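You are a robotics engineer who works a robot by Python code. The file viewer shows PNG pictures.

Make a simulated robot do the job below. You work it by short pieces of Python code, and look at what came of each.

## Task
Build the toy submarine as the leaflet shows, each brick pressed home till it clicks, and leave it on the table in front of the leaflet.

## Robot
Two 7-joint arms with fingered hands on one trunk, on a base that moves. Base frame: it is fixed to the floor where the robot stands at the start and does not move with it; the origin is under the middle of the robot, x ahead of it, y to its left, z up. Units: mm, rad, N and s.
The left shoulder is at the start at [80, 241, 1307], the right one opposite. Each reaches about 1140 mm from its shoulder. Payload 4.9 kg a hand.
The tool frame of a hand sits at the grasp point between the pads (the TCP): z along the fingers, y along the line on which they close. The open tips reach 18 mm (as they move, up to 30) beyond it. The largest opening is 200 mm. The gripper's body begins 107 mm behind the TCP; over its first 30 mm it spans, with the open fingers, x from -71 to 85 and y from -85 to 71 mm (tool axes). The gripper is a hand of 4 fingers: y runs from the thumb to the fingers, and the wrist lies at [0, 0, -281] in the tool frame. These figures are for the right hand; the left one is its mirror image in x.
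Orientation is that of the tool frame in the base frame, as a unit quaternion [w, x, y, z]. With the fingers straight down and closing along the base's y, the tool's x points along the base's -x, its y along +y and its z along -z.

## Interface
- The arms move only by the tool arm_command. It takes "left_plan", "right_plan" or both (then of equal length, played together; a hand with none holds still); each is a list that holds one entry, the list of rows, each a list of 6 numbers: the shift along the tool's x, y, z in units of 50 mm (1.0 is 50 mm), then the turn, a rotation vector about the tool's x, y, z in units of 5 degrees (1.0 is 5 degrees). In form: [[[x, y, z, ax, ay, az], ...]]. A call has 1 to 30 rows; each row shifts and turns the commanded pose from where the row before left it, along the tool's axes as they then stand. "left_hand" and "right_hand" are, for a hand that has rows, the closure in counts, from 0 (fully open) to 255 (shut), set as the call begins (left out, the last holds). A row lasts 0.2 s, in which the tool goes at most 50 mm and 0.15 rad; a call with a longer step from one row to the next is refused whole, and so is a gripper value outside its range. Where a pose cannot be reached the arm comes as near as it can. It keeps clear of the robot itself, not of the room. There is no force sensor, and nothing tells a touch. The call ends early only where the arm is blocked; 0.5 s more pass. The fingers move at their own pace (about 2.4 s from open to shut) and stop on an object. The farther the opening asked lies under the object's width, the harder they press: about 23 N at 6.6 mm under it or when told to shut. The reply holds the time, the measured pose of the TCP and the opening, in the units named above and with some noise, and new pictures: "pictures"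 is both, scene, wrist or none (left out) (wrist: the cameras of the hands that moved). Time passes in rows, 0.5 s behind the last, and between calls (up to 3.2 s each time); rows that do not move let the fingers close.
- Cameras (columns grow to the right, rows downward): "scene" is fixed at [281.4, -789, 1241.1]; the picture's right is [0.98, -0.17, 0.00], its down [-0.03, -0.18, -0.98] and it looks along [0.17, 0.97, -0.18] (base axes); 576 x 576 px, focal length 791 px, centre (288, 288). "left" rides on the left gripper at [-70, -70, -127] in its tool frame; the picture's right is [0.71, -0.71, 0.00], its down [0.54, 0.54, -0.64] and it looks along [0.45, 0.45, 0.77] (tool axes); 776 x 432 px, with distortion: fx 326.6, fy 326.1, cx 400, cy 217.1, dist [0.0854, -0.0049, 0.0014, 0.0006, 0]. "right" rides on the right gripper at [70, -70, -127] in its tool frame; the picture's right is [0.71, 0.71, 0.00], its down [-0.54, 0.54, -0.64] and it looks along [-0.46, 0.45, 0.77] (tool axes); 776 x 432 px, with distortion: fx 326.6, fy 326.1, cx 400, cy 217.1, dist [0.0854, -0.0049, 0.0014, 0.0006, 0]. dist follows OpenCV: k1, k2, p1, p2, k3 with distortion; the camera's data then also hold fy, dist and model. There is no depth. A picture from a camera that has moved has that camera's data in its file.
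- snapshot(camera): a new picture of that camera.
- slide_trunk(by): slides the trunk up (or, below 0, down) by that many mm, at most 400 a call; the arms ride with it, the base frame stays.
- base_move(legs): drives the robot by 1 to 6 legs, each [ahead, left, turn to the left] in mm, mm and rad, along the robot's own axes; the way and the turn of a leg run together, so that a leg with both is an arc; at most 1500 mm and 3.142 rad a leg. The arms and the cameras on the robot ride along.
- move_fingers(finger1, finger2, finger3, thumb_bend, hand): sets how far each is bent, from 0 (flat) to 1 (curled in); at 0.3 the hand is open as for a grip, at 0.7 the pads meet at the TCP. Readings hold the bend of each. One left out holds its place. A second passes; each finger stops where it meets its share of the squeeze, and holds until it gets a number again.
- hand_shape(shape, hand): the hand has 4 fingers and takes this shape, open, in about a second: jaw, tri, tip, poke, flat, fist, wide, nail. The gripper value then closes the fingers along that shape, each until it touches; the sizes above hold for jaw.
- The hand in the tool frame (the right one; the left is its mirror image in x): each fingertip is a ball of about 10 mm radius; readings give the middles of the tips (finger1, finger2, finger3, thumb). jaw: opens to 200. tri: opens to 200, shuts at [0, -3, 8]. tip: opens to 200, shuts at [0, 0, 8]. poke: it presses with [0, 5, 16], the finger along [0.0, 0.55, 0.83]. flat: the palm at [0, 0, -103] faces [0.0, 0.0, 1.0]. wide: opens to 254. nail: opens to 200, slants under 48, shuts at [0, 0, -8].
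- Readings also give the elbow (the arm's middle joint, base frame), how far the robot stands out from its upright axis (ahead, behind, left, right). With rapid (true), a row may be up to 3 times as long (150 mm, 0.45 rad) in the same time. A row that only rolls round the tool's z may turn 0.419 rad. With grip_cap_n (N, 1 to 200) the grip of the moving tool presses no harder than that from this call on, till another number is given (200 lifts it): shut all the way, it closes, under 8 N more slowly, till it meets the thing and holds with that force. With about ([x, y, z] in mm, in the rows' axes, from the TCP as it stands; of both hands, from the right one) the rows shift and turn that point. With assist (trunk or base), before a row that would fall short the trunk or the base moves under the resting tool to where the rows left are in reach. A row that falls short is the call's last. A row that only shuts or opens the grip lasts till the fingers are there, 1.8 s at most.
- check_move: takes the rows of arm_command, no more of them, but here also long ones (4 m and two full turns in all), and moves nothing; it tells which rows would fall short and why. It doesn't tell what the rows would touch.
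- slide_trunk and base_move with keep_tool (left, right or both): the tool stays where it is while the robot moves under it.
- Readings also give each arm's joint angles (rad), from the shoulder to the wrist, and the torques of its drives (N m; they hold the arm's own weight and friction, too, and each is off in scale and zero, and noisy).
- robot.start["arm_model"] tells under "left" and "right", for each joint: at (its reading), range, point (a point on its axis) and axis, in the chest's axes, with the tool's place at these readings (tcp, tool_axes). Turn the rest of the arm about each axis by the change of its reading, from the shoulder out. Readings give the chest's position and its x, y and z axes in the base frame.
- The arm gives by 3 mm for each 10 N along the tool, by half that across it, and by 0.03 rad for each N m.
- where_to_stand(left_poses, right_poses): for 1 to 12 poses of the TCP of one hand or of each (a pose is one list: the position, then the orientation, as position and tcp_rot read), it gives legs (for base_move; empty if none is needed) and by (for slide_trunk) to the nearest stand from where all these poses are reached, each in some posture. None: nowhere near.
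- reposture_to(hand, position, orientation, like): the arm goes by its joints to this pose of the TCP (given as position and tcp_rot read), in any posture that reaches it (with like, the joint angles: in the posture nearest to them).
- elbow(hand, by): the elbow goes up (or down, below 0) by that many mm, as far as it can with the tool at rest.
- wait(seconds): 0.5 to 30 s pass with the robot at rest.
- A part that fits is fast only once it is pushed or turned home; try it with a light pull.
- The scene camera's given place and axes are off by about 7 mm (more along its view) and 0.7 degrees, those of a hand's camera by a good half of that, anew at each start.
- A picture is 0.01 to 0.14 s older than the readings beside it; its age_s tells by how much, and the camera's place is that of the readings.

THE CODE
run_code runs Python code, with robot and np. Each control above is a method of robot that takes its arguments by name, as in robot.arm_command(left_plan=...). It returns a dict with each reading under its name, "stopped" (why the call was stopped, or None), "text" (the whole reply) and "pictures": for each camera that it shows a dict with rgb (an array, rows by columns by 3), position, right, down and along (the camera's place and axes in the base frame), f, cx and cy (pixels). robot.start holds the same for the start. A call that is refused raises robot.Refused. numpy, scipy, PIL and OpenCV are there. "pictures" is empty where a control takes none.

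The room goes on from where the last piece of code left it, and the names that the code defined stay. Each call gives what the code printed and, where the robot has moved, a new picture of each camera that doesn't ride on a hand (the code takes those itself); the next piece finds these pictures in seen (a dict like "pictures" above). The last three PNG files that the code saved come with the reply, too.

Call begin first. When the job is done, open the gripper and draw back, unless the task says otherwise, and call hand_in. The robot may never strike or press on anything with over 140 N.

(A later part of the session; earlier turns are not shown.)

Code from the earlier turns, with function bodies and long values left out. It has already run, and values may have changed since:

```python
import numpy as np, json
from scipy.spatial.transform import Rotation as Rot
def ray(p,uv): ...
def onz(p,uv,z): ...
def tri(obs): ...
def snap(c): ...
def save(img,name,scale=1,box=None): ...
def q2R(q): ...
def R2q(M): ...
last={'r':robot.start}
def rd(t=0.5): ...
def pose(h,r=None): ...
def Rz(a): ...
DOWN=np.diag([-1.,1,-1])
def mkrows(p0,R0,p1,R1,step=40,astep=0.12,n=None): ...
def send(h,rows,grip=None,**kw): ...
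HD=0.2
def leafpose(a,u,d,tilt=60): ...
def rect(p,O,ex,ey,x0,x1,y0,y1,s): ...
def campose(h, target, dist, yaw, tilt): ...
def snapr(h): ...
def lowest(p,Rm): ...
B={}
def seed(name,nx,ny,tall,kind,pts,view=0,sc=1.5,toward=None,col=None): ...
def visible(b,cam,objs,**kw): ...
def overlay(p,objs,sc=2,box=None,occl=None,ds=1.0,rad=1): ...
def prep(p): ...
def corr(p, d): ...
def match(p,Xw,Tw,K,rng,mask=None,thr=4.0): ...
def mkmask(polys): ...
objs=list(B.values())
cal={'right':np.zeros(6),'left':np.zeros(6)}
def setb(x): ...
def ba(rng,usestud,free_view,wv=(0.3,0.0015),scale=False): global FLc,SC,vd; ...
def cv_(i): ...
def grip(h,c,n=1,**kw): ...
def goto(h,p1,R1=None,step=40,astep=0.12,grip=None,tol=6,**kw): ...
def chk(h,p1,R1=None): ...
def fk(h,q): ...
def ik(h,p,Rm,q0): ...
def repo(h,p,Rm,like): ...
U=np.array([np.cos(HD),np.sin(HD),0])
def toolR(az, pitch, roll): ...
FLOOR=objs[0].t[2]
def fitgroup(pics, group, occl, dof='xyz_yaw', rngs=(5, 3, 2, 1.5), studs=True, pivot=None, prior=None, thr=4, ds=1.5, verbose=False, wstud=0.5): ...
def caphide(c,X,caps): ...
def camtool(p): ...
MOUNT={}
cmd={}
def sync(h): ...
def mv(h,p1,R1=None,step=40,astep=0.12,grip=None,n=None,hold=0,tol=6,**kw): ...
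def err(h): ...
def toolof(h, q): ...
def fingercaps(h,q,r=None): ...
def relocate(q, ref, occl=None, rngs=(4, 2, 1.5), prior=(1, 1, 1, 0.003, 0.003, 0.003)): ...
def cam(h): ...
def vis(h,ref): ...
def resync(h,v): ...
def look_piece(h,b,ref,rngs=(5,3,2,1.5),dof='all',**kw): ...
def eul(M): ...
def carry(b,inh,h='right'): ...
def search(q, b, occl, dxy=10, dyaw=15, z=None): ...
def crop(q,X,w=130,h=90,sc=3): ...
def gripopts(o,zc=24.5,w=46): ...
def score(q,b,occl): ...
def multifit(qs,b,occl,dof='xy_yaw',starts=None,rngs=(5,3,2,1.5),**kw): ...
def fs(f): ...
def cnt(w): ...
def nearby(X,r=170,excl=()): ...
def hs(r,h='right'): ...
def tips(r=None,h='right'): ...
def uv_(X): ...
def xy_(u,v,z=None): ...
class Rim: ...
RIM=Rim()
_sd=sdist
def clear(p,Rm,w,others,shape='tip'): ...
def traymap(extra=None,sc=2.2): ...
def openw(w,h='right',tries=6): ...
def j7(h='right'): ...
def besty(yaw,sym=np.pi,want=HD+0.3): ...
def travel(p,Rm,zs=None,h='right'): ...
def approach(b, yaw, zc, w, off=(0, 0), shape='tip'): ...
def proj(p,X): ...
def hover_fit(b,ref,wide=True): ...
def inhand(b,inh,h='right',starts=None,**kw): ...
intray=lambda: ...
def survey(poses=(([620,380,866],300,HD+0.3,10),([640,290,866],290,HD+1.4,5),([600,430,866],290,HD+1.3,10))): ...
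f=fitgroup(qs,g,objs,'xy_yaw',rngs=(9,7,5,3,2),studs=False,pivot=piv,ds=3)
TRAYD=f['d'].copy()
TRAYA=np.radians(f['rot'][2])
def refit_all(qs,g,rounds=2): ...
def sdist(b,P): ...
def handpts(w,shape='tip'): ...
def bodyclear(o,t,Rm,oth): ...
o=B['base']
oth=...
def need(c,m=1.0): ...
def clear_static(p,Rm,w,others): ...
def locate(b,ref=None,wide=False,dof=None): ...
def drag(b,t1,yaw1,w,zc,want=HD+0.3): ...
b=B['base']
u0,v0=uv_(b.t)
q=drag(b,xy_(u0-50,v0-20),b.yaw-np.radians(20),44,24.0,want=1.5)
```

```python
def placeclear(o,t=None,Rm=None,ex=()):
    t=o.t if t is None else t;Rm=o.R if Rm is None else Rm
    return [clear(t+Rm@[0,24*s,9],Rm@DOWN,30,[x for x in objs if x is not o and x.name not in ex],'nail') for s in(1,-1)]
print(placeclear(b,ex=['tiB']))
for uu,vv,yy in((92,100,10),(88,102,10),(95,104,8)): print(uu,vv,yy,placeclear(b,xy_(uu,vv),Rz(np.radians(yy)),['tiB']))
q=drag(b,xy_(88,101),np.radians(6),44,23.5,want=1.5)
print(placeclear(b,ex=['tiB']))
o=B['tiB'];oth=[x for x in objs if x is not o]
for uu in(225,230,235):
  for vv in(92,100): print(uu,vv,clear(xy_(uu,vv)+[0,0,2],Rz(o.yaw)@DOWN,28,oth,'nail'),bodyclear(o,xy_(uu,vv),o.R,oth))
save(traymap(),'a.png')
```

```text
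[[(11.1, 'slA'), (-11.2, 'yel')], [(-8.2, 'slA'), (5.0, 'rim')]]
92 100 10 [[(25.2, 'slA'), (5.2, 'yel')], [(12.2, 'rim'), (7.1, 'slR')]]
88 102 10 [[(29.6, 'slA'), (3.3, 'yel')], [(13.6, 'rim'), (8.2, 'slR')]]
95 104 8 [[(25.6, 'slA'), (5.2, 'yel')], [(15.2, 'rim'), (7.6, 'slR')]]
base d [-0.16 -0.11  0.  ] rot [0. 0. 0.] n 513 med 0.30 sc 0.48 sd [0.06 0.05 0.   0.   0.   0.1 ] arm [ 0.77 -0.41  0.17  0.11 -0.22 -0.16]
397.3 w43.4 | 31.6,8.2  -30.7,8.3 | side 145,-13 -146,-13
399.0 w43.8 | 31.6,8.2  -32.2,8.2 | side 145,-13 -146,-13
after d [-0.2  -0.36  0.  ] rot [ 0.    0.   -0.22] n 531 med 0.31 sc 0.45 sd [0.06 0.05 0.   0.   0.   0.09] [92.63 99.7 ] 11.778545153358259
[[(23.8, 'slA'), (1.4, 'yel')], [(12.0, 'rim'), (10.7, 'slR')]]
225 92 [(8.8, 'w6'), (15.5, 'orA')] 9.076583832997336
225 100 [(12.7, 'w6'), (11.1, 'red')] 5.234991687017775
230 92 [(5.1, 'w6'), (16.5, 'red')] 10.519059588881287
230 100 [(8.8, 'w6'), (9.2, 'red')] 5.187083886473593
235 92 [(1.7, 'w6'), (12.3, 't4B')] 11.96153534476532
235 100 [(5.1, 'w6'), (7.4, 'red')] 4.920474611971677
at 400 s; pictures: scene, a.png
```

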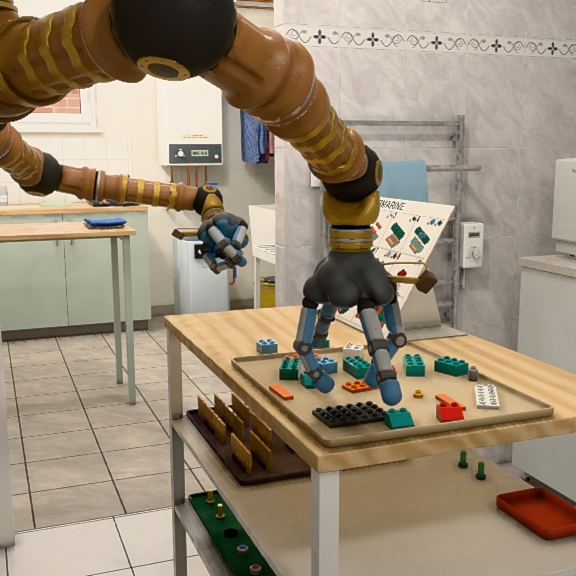

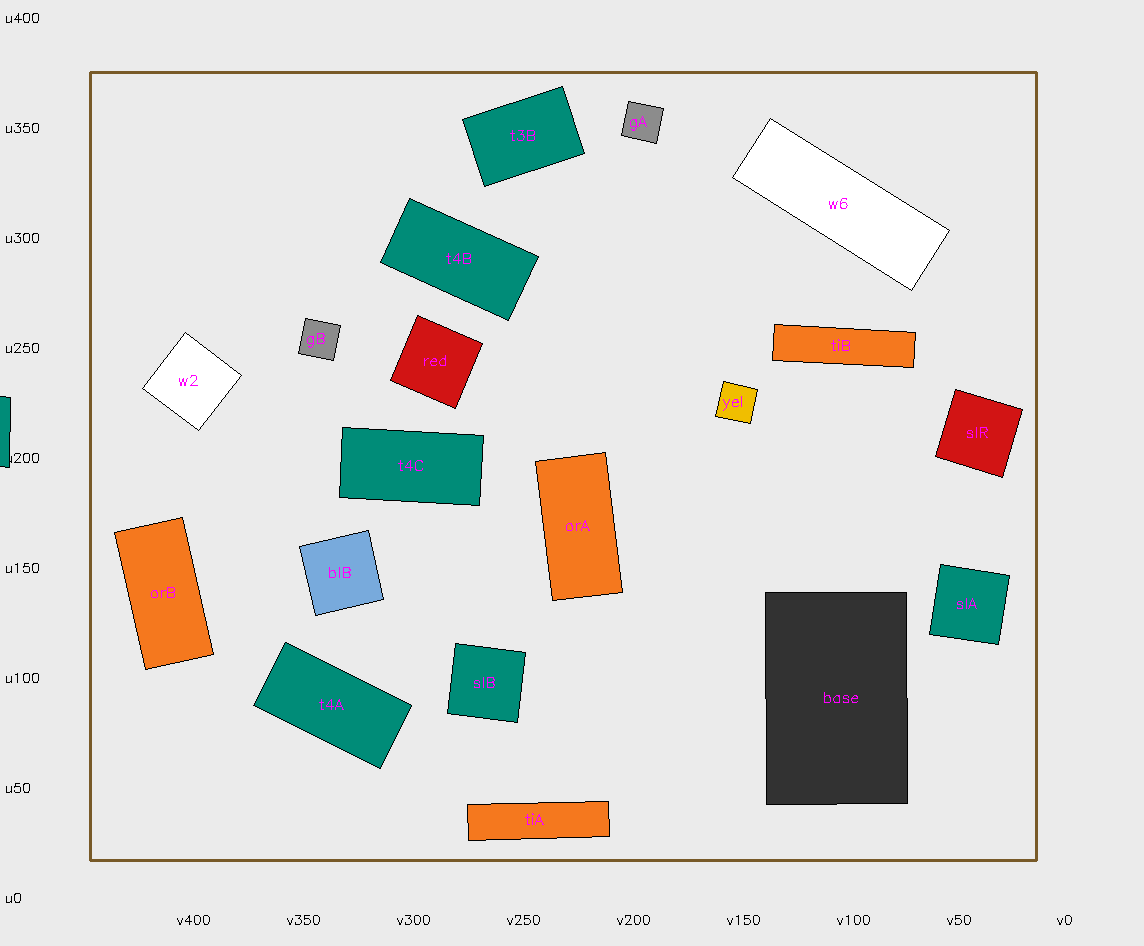

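```python
b=B['tiB'];q=drag(b,xy_(224,96),b.yaw,24,22.8,want=0.3)
def approach(b,yaw,zc,w,off=(0,0),shape='tip',m=1.0,hov=40):
    k=yaw-b.yaw;Rg=Rz(yaw)@DOWN
    travel(b.t+b.R@[off[0],off[1],0]+[0,0,zc+hov],Rg)
    if last['r']['right_shape']!=shape: last['r']=robot.hand_shape(shape=shape,hand='right')
    openw(w);ref=nearby(b.t,220,[b])
    q,f,v=locate(b,ref)
    print('approach',b.name,fs(f),'arm',v);resync('right',v)
    if f['score']<0.25: save(overlay(q,ref+[b]),'a.png');raise RuntimeError('poor fit')
    Rg=Rz(b.yaw+k)@DOWN;pg=b.t+b.R@[off[0],off[1],0]+[0,0,zc]
    c=clear(pg,Rg,w,[o for o in objs if o is not b],shape);print('clear',c);need(c,m)
    return pg,Rg,ref
pg,Rg,ref=approach(b,besty(b.yaw,want=1.5),2,27,shape='nail',hov=55)
print(tips())
for dz in(20,10,7,5,4,3,2,1,0,-1,-2,-3):
    mv('right',pg+[0,0,dz],Rg,step=10);v=vis('right',ref);print(dz,'z over floor',round(cmd['right'][0][2]+v[2]-FLOOR,2),v,tips())
    if v[2]>0.9 and dz<8: break
q,f,v=locate(b,ref);print(fs(f));save(overlay(q,ref+[b]),'a.png')
```

```text
tiB d [-0.16 -0.09  0.  ] rot [0.   0.   0.04] n 139 med 0.23 sc 0.73 sd [0.07 0.16 0.   0.   0.   0.19] arm [1.83 1.58 0.93 0.05 0.27 0.08]
409.9 w23.1 | 21.3,8.0  -22.2,8.3 | side 146,-14 -145,-12
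412.0 w23.2 | 22.2,7.5  -22.2,8.3 | side 146,-14 -145,-12
after d [-0.07  1.45  0.  ] rot [0.   0.   2.01] n 33 med 0.51 sc 0.08 sd [0.26 0.32 0.   0.   0.   0.61] [222.87 105.87] 96.32326698699897
approach tiB d [0. 0. 0.] rot [0. 0. 0.] n 0 med nan sc 0.01 sd [ 31.62  31.62   0.     0.     0.   181.19] arm [-1.3  -0.76 -0.61 -0.15 -0.11 -0.07]
Traceback (most recent call last):
  File "code55", line 14, in <module>
    pg,Rg,ref=approach(b,besty(b.yaw,want=1.5),2,27,shape='nail',hov=55)
              ~~~~~~~~^^^^^^^^^^^^^^^^^^^^^^^^^^^^^^^^^^^^^^^^^^^^^^^^^^
  File "code55", line 10, in approach
    if f['score']<0.25: save(overlay(q,ref+[b]),'a.png');raise RuntimeError('poor fit')
                                                         ^^^^^^^^^^^^^^^^^^^^^^^^^^^^^^
RuntimeError: poor fit
at 424 s; pictures: scene, a.png
```

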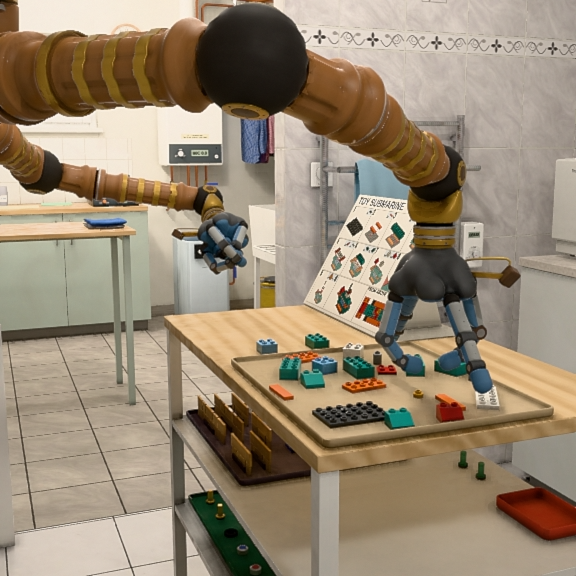

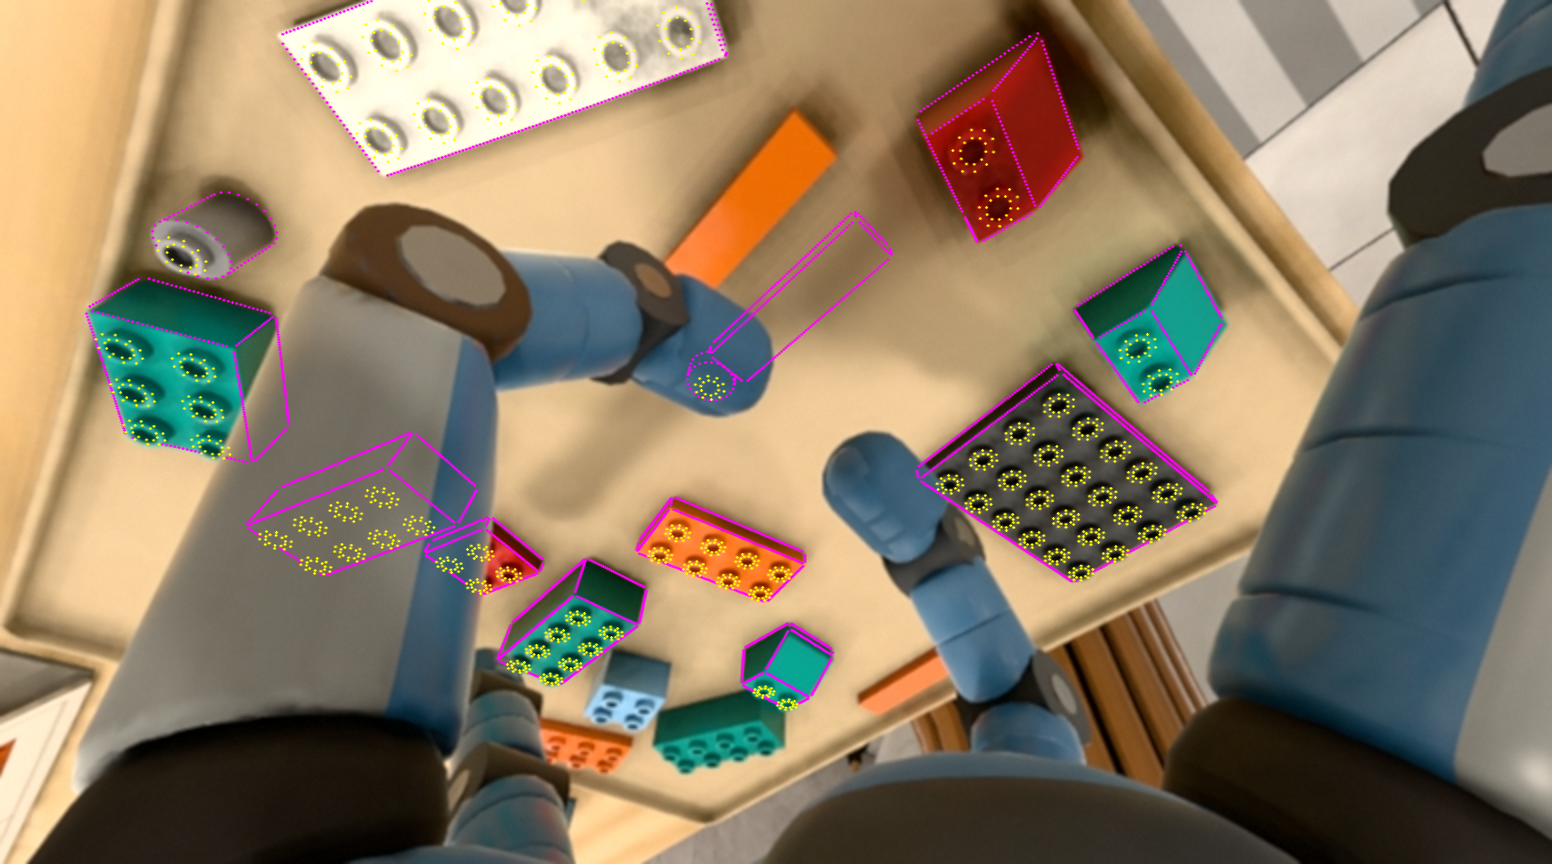

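```python
b.t=xy_(250,96);b.R=Rz(np.radians(97))
last['r']=robot.hand_shape(shape='tip',hand='right');grip('right',150,2)
q,f,v=locate(b,wide=True);print(fs(f),uv_(b.t),np.degrees(b.yaw))
q=drag(b,xy_(224,96),np.radians(98),24,20.8,want=0.3)
save(overlay(q,objs),'a.png')
```

```text
d [0.19 0.55 0.  ] rot [ 0.    0.   -0.51] n 86 med 0.06 sc 0.66 sd [0.06 0.14 0.   0.   0.   0.2 ] [252.46  97.08] 98.48924417825478
tiB d [-0.21 -0.8   0.  ] rot [ 0.    0.   -0.18] n 132 med 0.21 sc 0.73 sd [0.07 0.14 0.   0.   0.   0.19] arm [ 1.33  0.97  0.55  0.26 -0.13  0.22]
436.9 w24.9 | 22.2,8.0  -21.9,7.5 | side 145,-12 -147,-13
439.0 w24.3 | 22.2,8.0  -21.9,7.5 | side 145,-12 -147,-13
after d [-0.9   1.27  0.  ] rot [0.   0.   0.66] n 42 med 0.33 sc 0.09 sd [0.2  0.37 0.   0.   0.   0.57] [222.02 105.86] 94.66335767128149
at 440 s; pictures: scene, a.png
```

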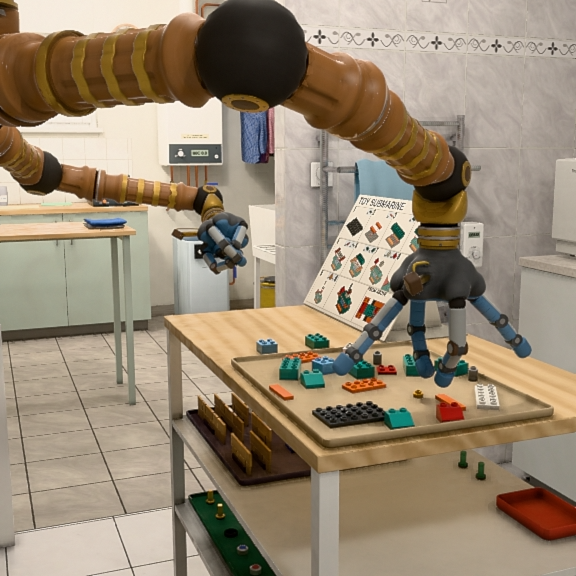

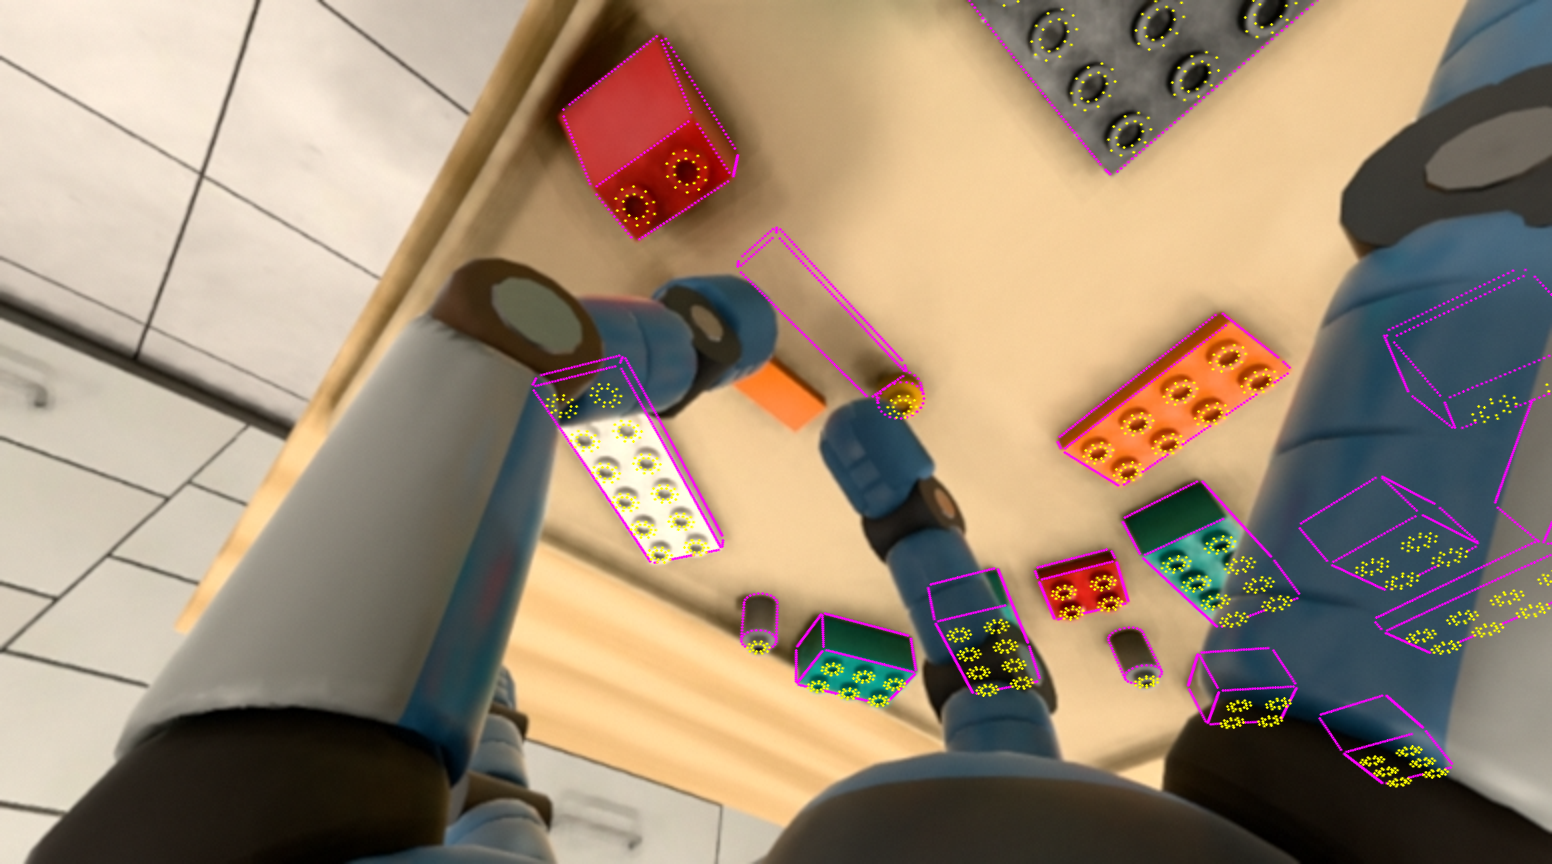

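```python
def push(b,side,dist,w=14,along=0,turn=0,want=HD+0.3,gap=4,zc=18.6,m=0.5):
    # two tips stand beside the long side (side=+1: at local +y) and shove the part by dist, turning by turn
    ty=besty(b.yaw+np.pi/2,want=want);k=ty-b.yaw;oth=[o for o in objs if o is not b]
    loc=np.array([along,side*(b.ny*8+10+gap),0])
    travel(b.t+b.R@loc+[0,0,zc+35],Rz(ty)@DOWN)
    if last['r']['right_shape']!='tip': last['r']=robot.hand_shape(shape='tip',hand='right')
    openw(w);q,f,v=locate(b);print(b.name,fs(f),'arm',v);resync('right',v)
    t0=b.t.copy();y0=b.yaw;path=[];t=t0.copy();loc2=np.array([along,side*(b.ny*8+7),0]);n=max(2,int(dist/6))
    path.append((t0+b.R@loc,y0))
    for i in range(n+1):
        y=y0+turn*i/n
        if i: t=t+Rz(y-turn/n/2)@[0,-side*dist/n,0]
        path.append((t+Rz(y)@loc2,y));bc=bodyclear(b,t,Rz(y),oth)
        if bc<1.5: raise RuntimeError('body %d %.1f'%(i,bc))
    for p,y in path:
        c=clear_static(p+[0,0,zc],Rz(y+k)@DOWN,w,oth);need(c,m)
    mv('right',path[0][0]+[0,0,zc+12],Rz(y0+k)@DOWN,step=12);mv('right',path[0][0]+[0,0,zc],step=5);print(tips())
    rows=[];p0,R0=cmd['right']
    for p,y in path[1:]:
        p=p+[0,0,zc];R1=Rz(y+k)@DOWN;rows+=mkrows(p0,R0,p,R1,4,0.05);p0,R0=p,R1
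    send('right',rows);cmd['right']=(p0,R0)
    mv('right',p0+Rz(y)@[0,side*4,2]);mv('right',cmd['right'][0]+[0,0,35],step=12)
    b.t=t.copy();b.R=Rz(y);q,f,v=locate(b,wide=True);print('after',fs(f),uv_(b.t),np.degrees(b.yaw));return q
b.t=xy_(252.3,96.5);b.R=Rz(np.radians(98.4))
print(b.R[:,1]@U)
q=push(b,-1,26,along=5)
save(overlay(q,objs),'a.png')
```

```text
-0.9985749674450676
tiB d [ 0.14 -0.12  0.  ] rot [0.   0.   0.11] n 138 med 0.09 sc 0.75 sd [0.05 0.16 0.   0.   0.   0.16] arm [ 0.59 -0.69 -0.27 -0.13  0.33 -0.07]
448.2 w13.7 | 16.3,7.7  -16.7,8.4 | side 145,-12 -146,-13
after d [0.04 0.33 0.  ] rot [ 0.    0.   -0.59] n 136 med 0.13 sc 0.75 sd [0.06 0.16 0.   0.   0.   0.16] [224.79  99.39] 99.9226888057518
at 453 s; pictures: scene, a.png
```

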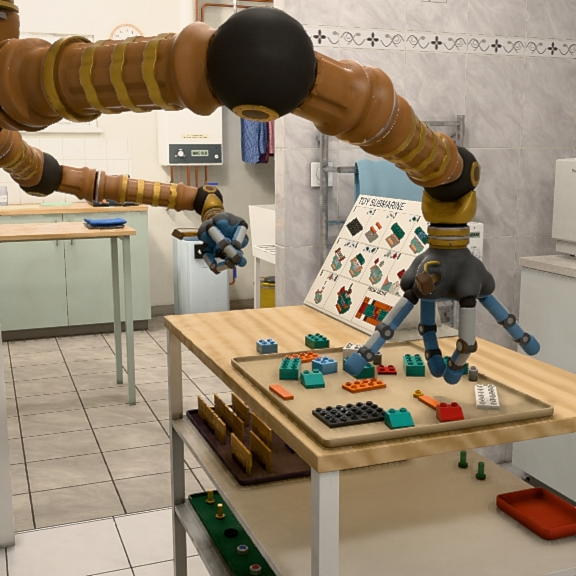

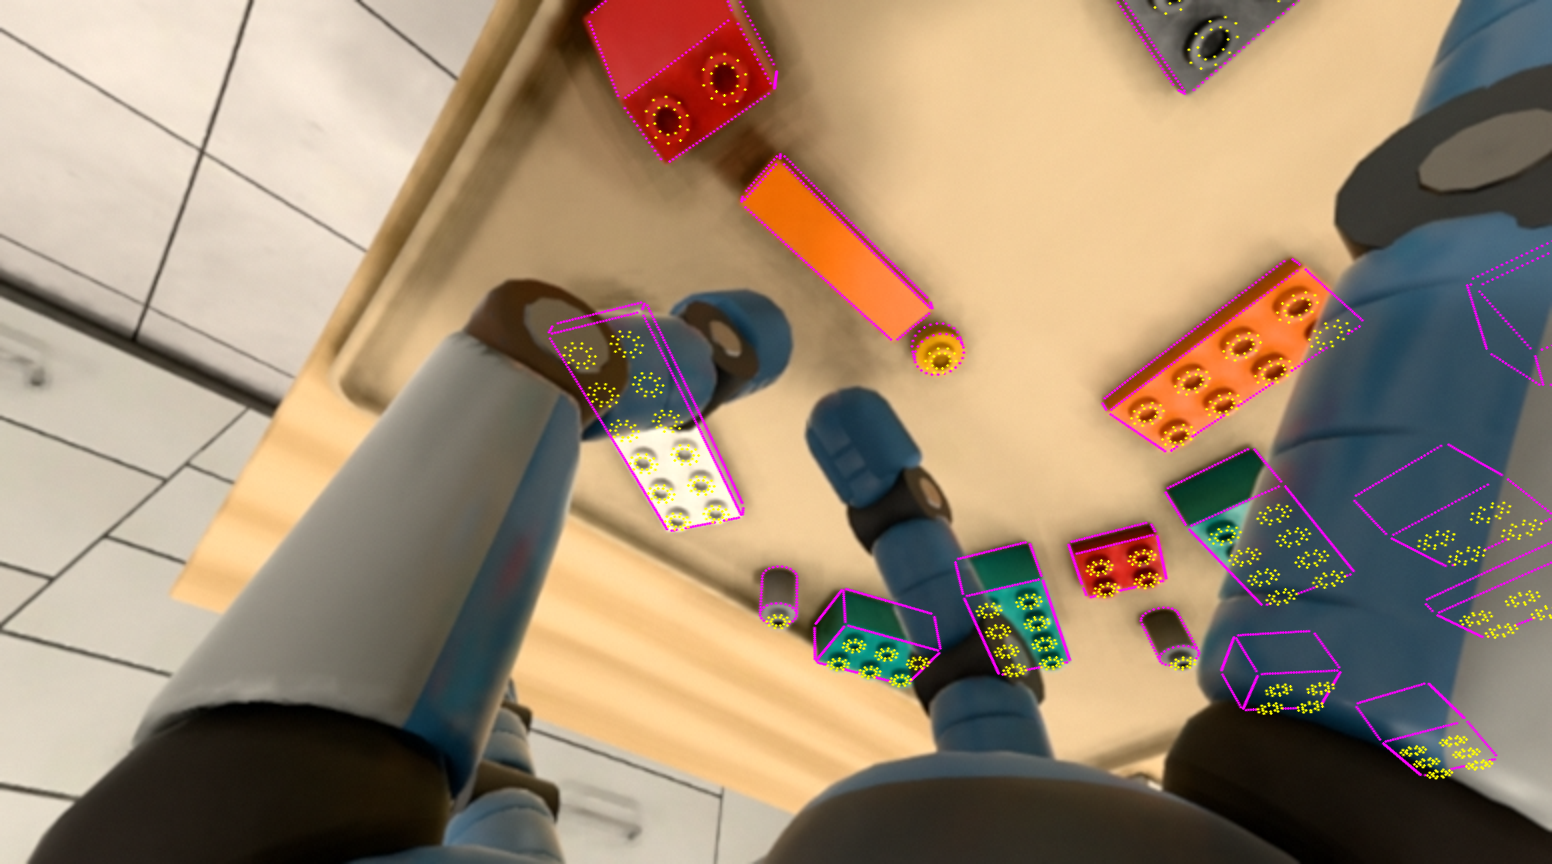

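```python
pg,Rg,ref=approach(b,besty(b.yaw,want=1.5),2,27,shape='nail',hov=55)
print(tips())
for dz in(20,10,7,5,4,3,2,1,0,-1,-2,-3):
    mv('right',pg+[0,0,dz],Rg,step=10);v=vis('right',ref);print(dz,'z over floor',round(cmd['right'][0][2]+v[2]-FLOOR,2),v,tips())
    if v[2]>0.9 and dz<8: break
q,f,v=locate(b,ref);print(fs(f));save(overlay(q,ref+[b]),'a.png')
```

```text
approach tiB d [ 0.46 -0.59  0.  ] rot [0.   0.   0.34] n 77 med 0.07 sc 0.59 sd [0.09 0.16 0.   0.   0.   0.31] arm [-2.24 -0.14 -0.55 -0.36 -0.36 -0.01]
clear [(13.2, 'w6'), (11.1, 't4C')]
462.9 w26.0 | 22.9,-7.7  -23.0,-7.6 | side 137,-6 -146,-13
20 z over floor 21.91 [-0.6   0.08 -0.09  0.18  0.02 -0.33] 464.2 w26.0 | 22.9,-7.7  -23.0,-7.6 | side 141,-8 -146,-13
10 z over floor 12.21 [-0.26  0.88  0.21  0.15  0.02 -0.32] 464.9 w26.0 | 22.9,-7.7  -23.0,-7.6 | side 145,-12 -146,-13
7 z over floor 9.39 [-0.25  0.69  0.39  0.18  0.01 -0.32] 465.6 w26.0 | 22.9,-7.7  -23.0,-7.6 | side 146,-14 -146,-13
5 z over floor 7.38 [ 0.23  1.54  0.38  0.07 -0.25 -0.17] 466.3 w26.0 | 22.9,-7.7  -23.0,-7.6 | side 146,-14 -146,-13
4 z over floor 7.67 [ 0.31  1.42  1.67  0.03 -0.29 -0.16] 467.0 w26.0 | 22.9,-7.7  -23.0,-7.6 | side 146,-14 -146,-13
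d [-0.12  1.53  0.  ] rot [ 0.    0.   -0.17] n 111 med 0.20 sc 0.55 sd [0.07 0.12 0.   0.   0.   0.21]
at 467 s; pictures: scene, a.png
```

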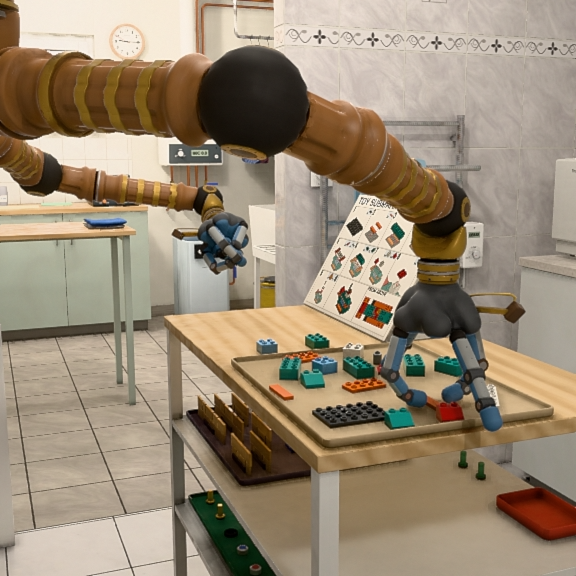

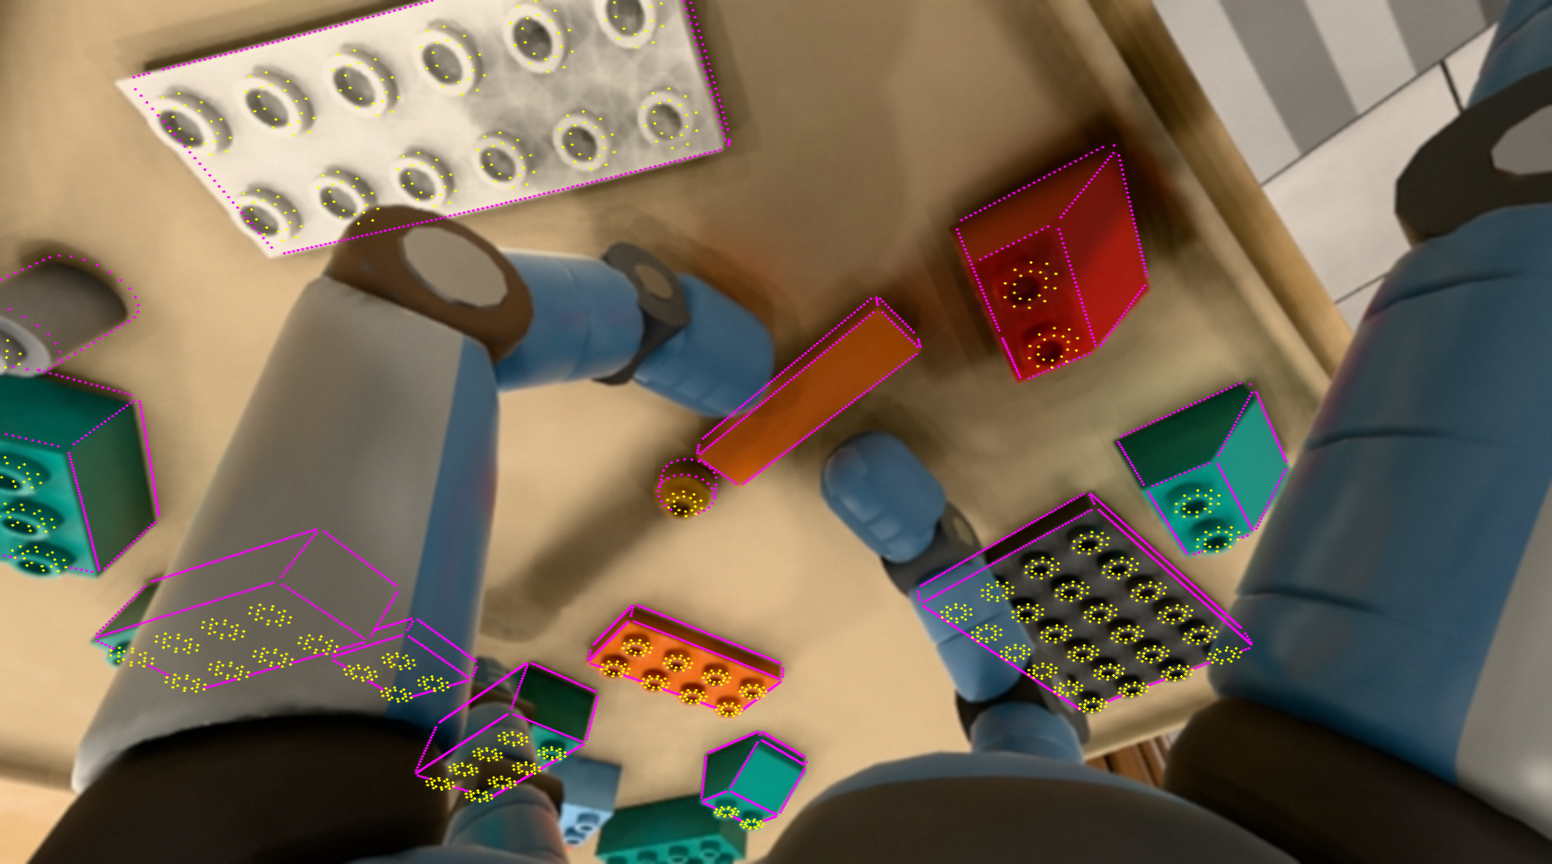

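```python
_relocate=relocate
def camfromtool(q,tp,tR):
    h=q['hand'];p=dict(q);M=tR@MOUNT[h][1];p['position']=tp+tR@MOUNT[h][0];p['right'],p['down'],p['along']=M.T
    q2=corr(p,cal[h])
    if 'caps' in q:
        tp0,tR0=toolof(h,q);c=q['caps'].copy();c[:,:3]=((c[:,:3]-tp0)@tR0)@tR.T+tp;q2['caps']=c
    return q2
def gscore(q,g,occl):
    tot=0;n=0
    for b in g:
        X,T,K=visible(b,q['position'],occl,ds=2.0,studs=False);Xw=X@b.R.T+b.t;Tw=T@b.R.T
        k=~caphide(q['position'],Xw,q['caps']) if 'caps' in q else np.ones(len(X),bool)
        uv=proj(q,Xw);k&=(uv[:,0]>4)&(uv[:,0]<772)&(uv[:,1]>4)&(uv[:,1]<428)
        if k.sum()<3: continue
        m,nn,ok,gr=match(q,Xw[k],Tw[k],K[k],1.0,None,3);d=((uv[k]-m)*nn).sum(1)
        tot+=(ok*np.minimum(gr,20)/20*np.exp(-d*d/0.5)).sum();n+=k.sum()
    return tot/max(n,1)
def relocate(q,ref,occl=None,rngs=(8,5,3,2,1.5),prior=(1.5,1.5,1.5,0.004,0.004,0.004)):
    prep(q);best=None;h=q['hand'];inits=[q]
    if np.linalg.norm(toolof(h,q)[0]-cmd[h][0])<6: inits.append(camfromtool(q,*cmd[h]))
    oc=list(ref)+[o for o in(occl or []) if o not in ref]
    for q0 in inits:
        q2,f=_relocate(q0,ref,occl,rngs,prior);s=gscore(q2,ref,oc)
        if best is None or s>best[0]: best=(s,q2,f)
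    best[2]['score']=best[0];return best[1],best[2]
q,f=relocate(cam('right'),ref,objs);tp,tR=toolof('right',q);print(fs(f),tp-cmd['right'][0],tp[2]-FLOOR,pose('right')[0][2]-FLOOR)
f=multifit([q],b,objs);print(fs(f),tR.T@(b.t-tp));save(overlay(q,ref+[b]),'a.png')
```

```text
d [0.36 2.17 1.58] rot [ 0.05 -0.11 -0.06] n 1475 med 0.47 sc 0.46 sd [0.04 0.04 0.05 0.03 0.02 0.02] [-0.18  0.48  0.73] 6.733539507162391 8.229561596465487
d [ 0.08 -1.2   0.  ] rot [ 0.    0.   -0.07] n 111 med 0.18 sc 0.58 sd [0.07 0.12 0.   0.   0.   0.21] [ 0.2  -0.1   6.73]
at 467 s; pictures: a.png
```

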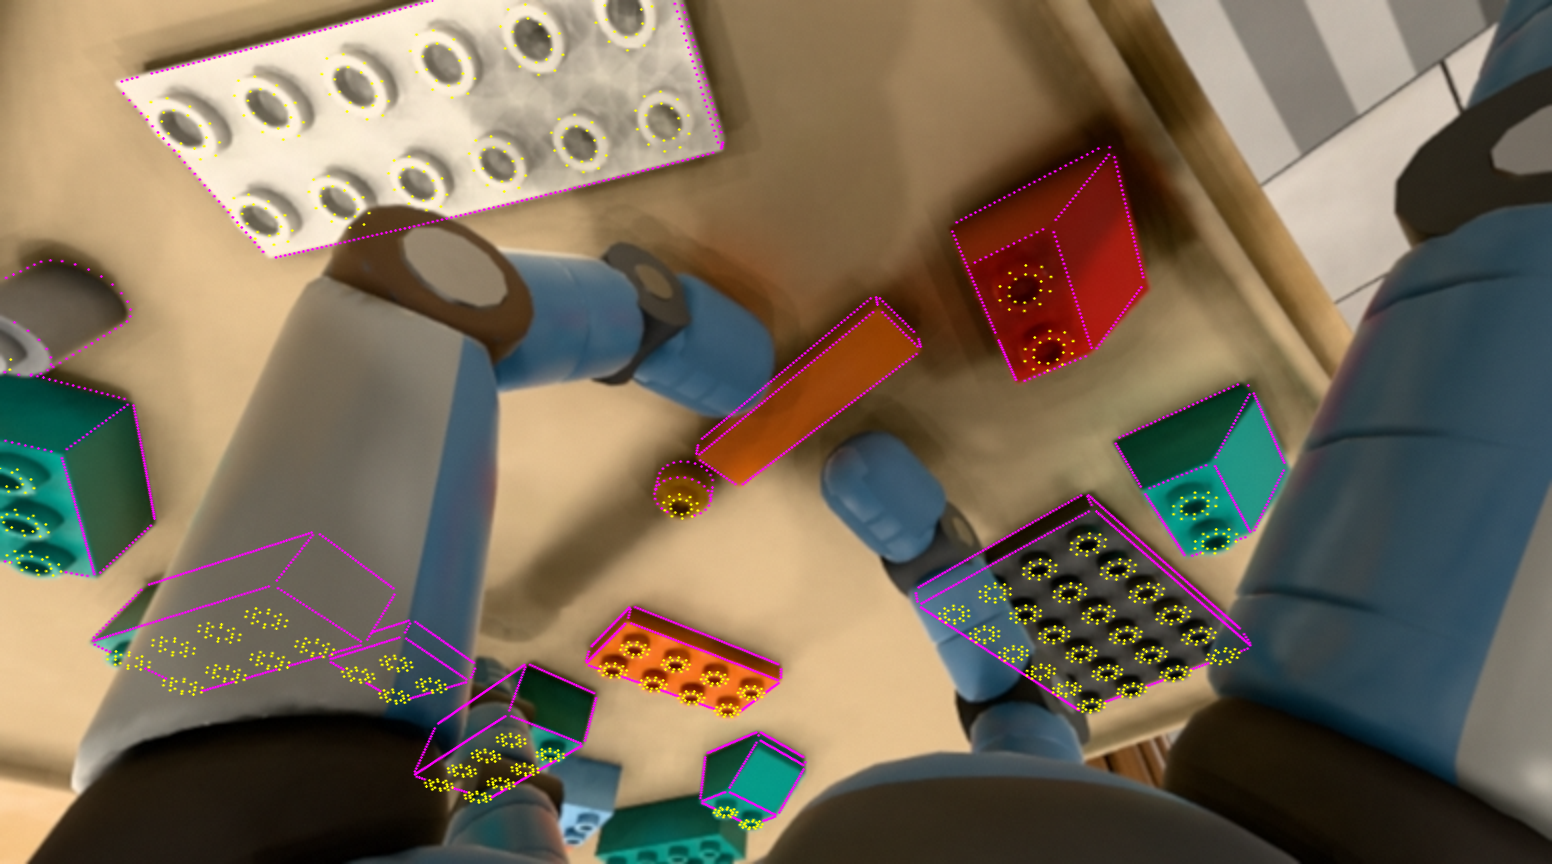

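```python
def vis(h,ref):
    q,f=relocate(cam(h),ref,objs);tp,tR=toolof(h,q)
    return np.concatenate([tp-cmd[h][0],np.degrees(Rot.from_matrix(tR@cmd[h][1].T).as_rotvec())])
for dz in(3,2,1,0,-1,-2,-3):
    mv('right',pg+[0,0,dz],Rg,step=10);v=vis('right',ref);print(dz,'z over floor',round(cmd['right'][0][2]+v[2]-FLOOR,2),v,tips())
    if v[2]>1.6: break
```

```text
3 z over floor 5.58 [-0.17  0.44  0.58  0.17 -0.04 -0.33] 467.7 w26.0 | 22.9,-7.7  -23.0,-7.6 | side 146,-14 -146,-13
2 z over floor 4.43 [-0.13  0.41  0.43  0.17 -0.04 -0.33] 468.4 w26.0 | 22.9,-7.7  -23.0,-7.6 | side 146,-14 -146,-13
1 z over floor 3.3 [-0.11  0.38  0.3   0.19 -0.02 -0.32] 469.1 w26.0 | 22.9,-7.7  -23.0,-7.6 | side 146,-14 -146,-13
0 z over floor 2.19 [-0.07  0.35  0.19  0.18 -0.02 -0.32] 469.8 w26.0 | 22.9,-7.7  -23.0,-7.6 | side 146,-14 -146,-13
-1 z over floor 1.11 [-0.03  0.23  0.11  0.16 -0.03 -0.32] 470.5 w26.0 | 22.9,-7.7  -23.0,-7.6 | side 146,-14 -146,-13
-2 z over floor 0.07 [ 0.04  0.17  0.07  0.18 -0.05 -0.33] 471.2 w26.0 | 22.9,-7.7  -23.0,-7.6 | side 146,-14 -146,-13
-3 z over floor -0.26 [ 0.21  0.18  0.74  0.17 -0.09 -0.33] 472.1 w25.8 | 22.9,-7.7  -23.0,-7.6 | side 146,-14 -146,-13
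at 472 s; pictures: scene
```

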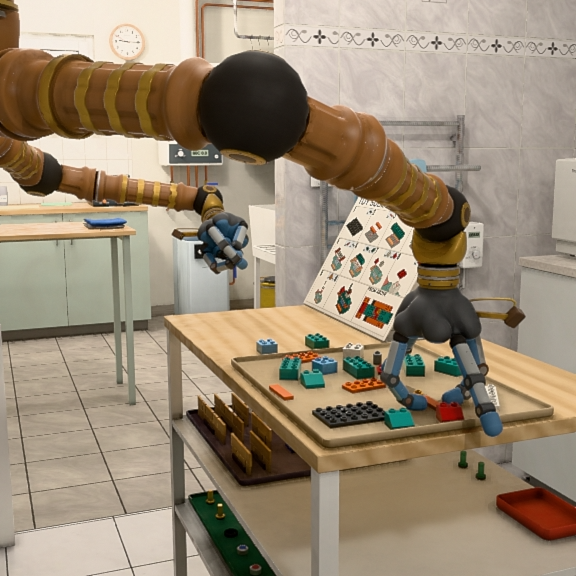

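```python
mv('right',pg+[0,0,-3.3])
grip('right',255,1,grip_cap_n=5);print(tips());q1=cam('right')
rd();print(tips());q2=cam('right')
mv('right',pg+[0,0,6],step=8);print(tips());q3=cam('right')
mv('right',pg+[0,0,22],step=8);print(tips());q4=cam('right')
bx=(290,110,510,290)
save(np.vstack([np.hstack([overlay(q,[],3.5,bx) for q in r_]) for r_ in((q1,q2),(q3,q4))]),'a.png')
S=snap('scene');save(S,'b.png',7,(370,350,520,450))
```

```text
473.5 w11.0 | 16.4,-7.6  -14.8,-7.9 | side 146,-14 -146,-13
474.0 w5.3 | 12.2,-8.0  -11.4,-7.9 | side 144,-12 -144,-11
474.9 w0.1 | 8.0,-8.5  -6.8,-7.6 | side 144,-12 -144,-12
475.8 w0.1 | 6.8,-8.6  -6.8,-7.6 | side 125,2 -123,3
at 476 s; pictures: scene, a.png, b.png
```

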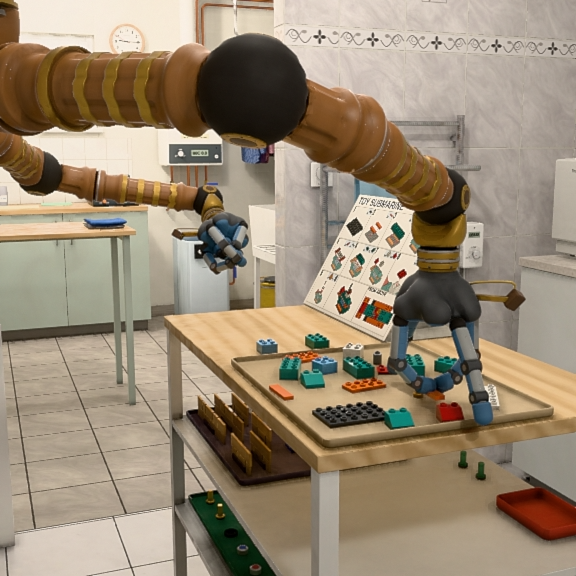

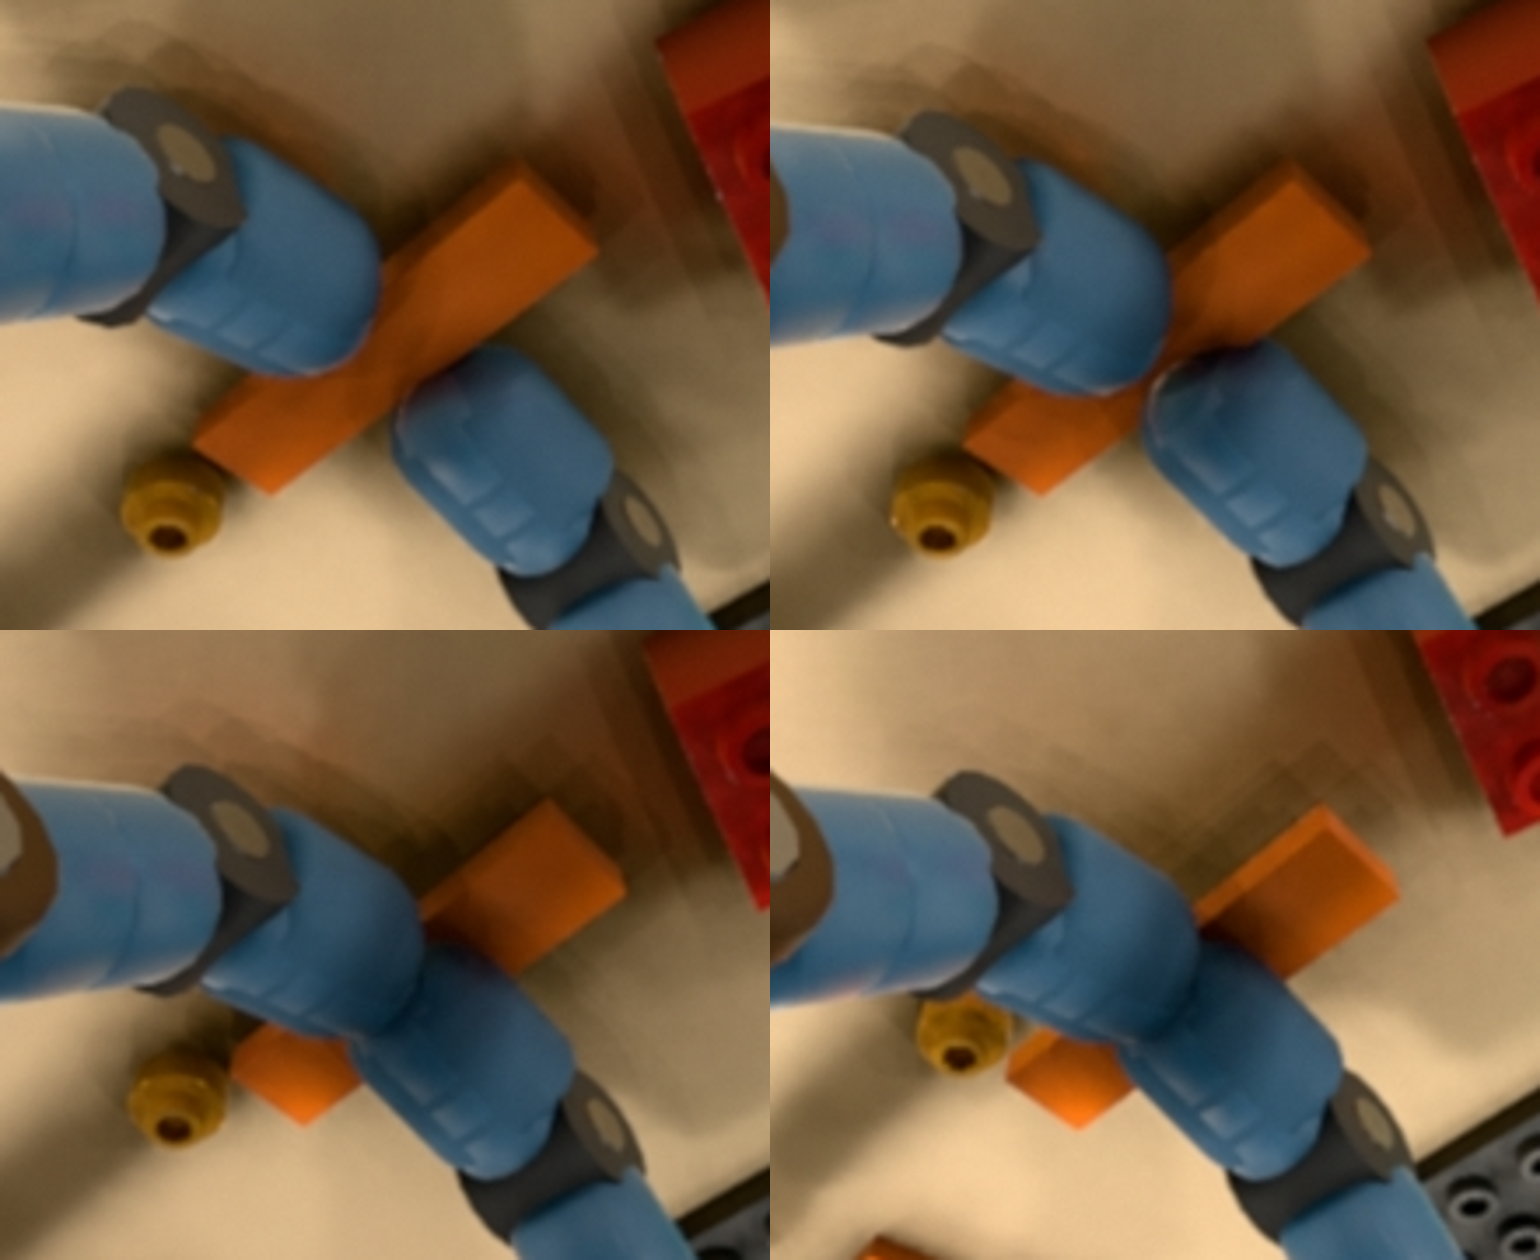

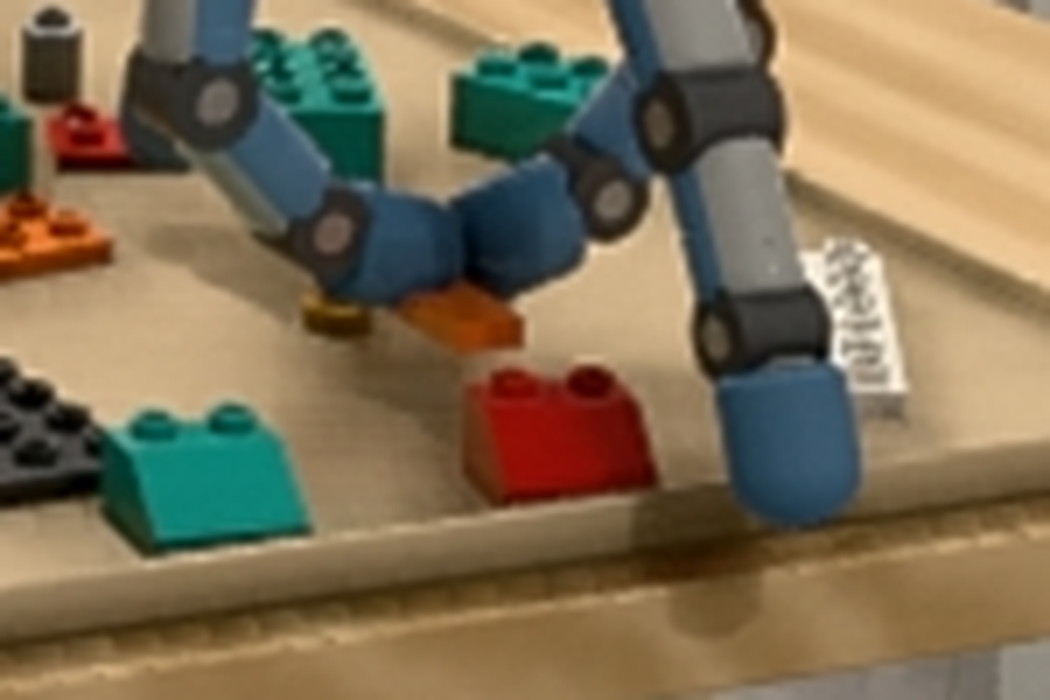

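```python
def inhand(b,inh,h='right',starts=None,q=None,prior=(5,5,3,0.06,0.1,0.06),**kw):
    q=q or cam(h);tp,tR=toolof(h,q);b.t=tp+tR@inh[0];b.R=tR@inh[1]
    st=[tR@np.array(s,float) for s in (starts or [(0,0,0),(0,2,0),(0,-2,0),(0,0,2),(0,0,-2),(2,0,0),(-2,0,0)])]
    f=multifit([q],b,[b],'all',starts=st,prior=prior,**kw);return q,f,(tR.T@(b.t-tp),tR.T@b.R)
def ih(inh): return '%s %s'%(inh[0],np.degrees(Rot.from_matrix(DOWN@inh[1]).as_rotvec()) if inh[1][0,0]<0 else np.degrees(Rot.from_matrix(DOWN@inh[1]@Rz(np.pi)).as_rotvec()))
inh=(np.array([0,0,5.]),DOWN.copy())
for qq in(q3,q4,None):
    q,f,inh=inhand(b,inh,q=qq,starts=[(0,0,z) for z in(-4,-2,0,2,4)]);print(ih(inh),fs(f))
rd(2);q,f,inh=inhand(b,inh);print(ih(inh),fs(f),tips())
save(overlay(q,[b],5,bx),'a.png')
```

```text
[0.49 1.65 2.73] [ 0.17  0.04 -0.22] d [-1.54 -0.78  2.27] rot [-0.07  0.16 -0.22] n 25 med 0.09 sc 0.19 sd [1.73 0.6  2.73 2.91 3.75 1.45]
[0.   6.64 4.15] [-0.5  -0.36 -0.11] d [-5.   -0.37 -1.44] rot [ 0.51 -0.59  0.11] n 70 med 0.09 sc 0.76 sd [0.64 0.28 0.93 0.72 1.22 0.49]
[-0.42  7.33  5.18] [ 0.38 -0.94 -0.43] d [-0.75  0.3  -1.03] rot [ 0.42  0.97 -0.31] n 70 med 0.07 sc 0.78 sd [0.61 0.27 0.89 0.74 1.25 0.51]
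[-0.46  7.35  5.13] [ 0.89 -0.95 -0.5 ] d [-0.03  0.04  0.05] rot [-0.08  0.51 -0.07] n 69 med 0.05 sc 0.78 sd [0.6  0.26 0.87 0.74 1.24 0.5 ] 477.8 w0.1 | 6.8,-8.6  -6.8,-7.6 | side 122,4 -121,4
at 478 s; pictures: scene, a.png
```

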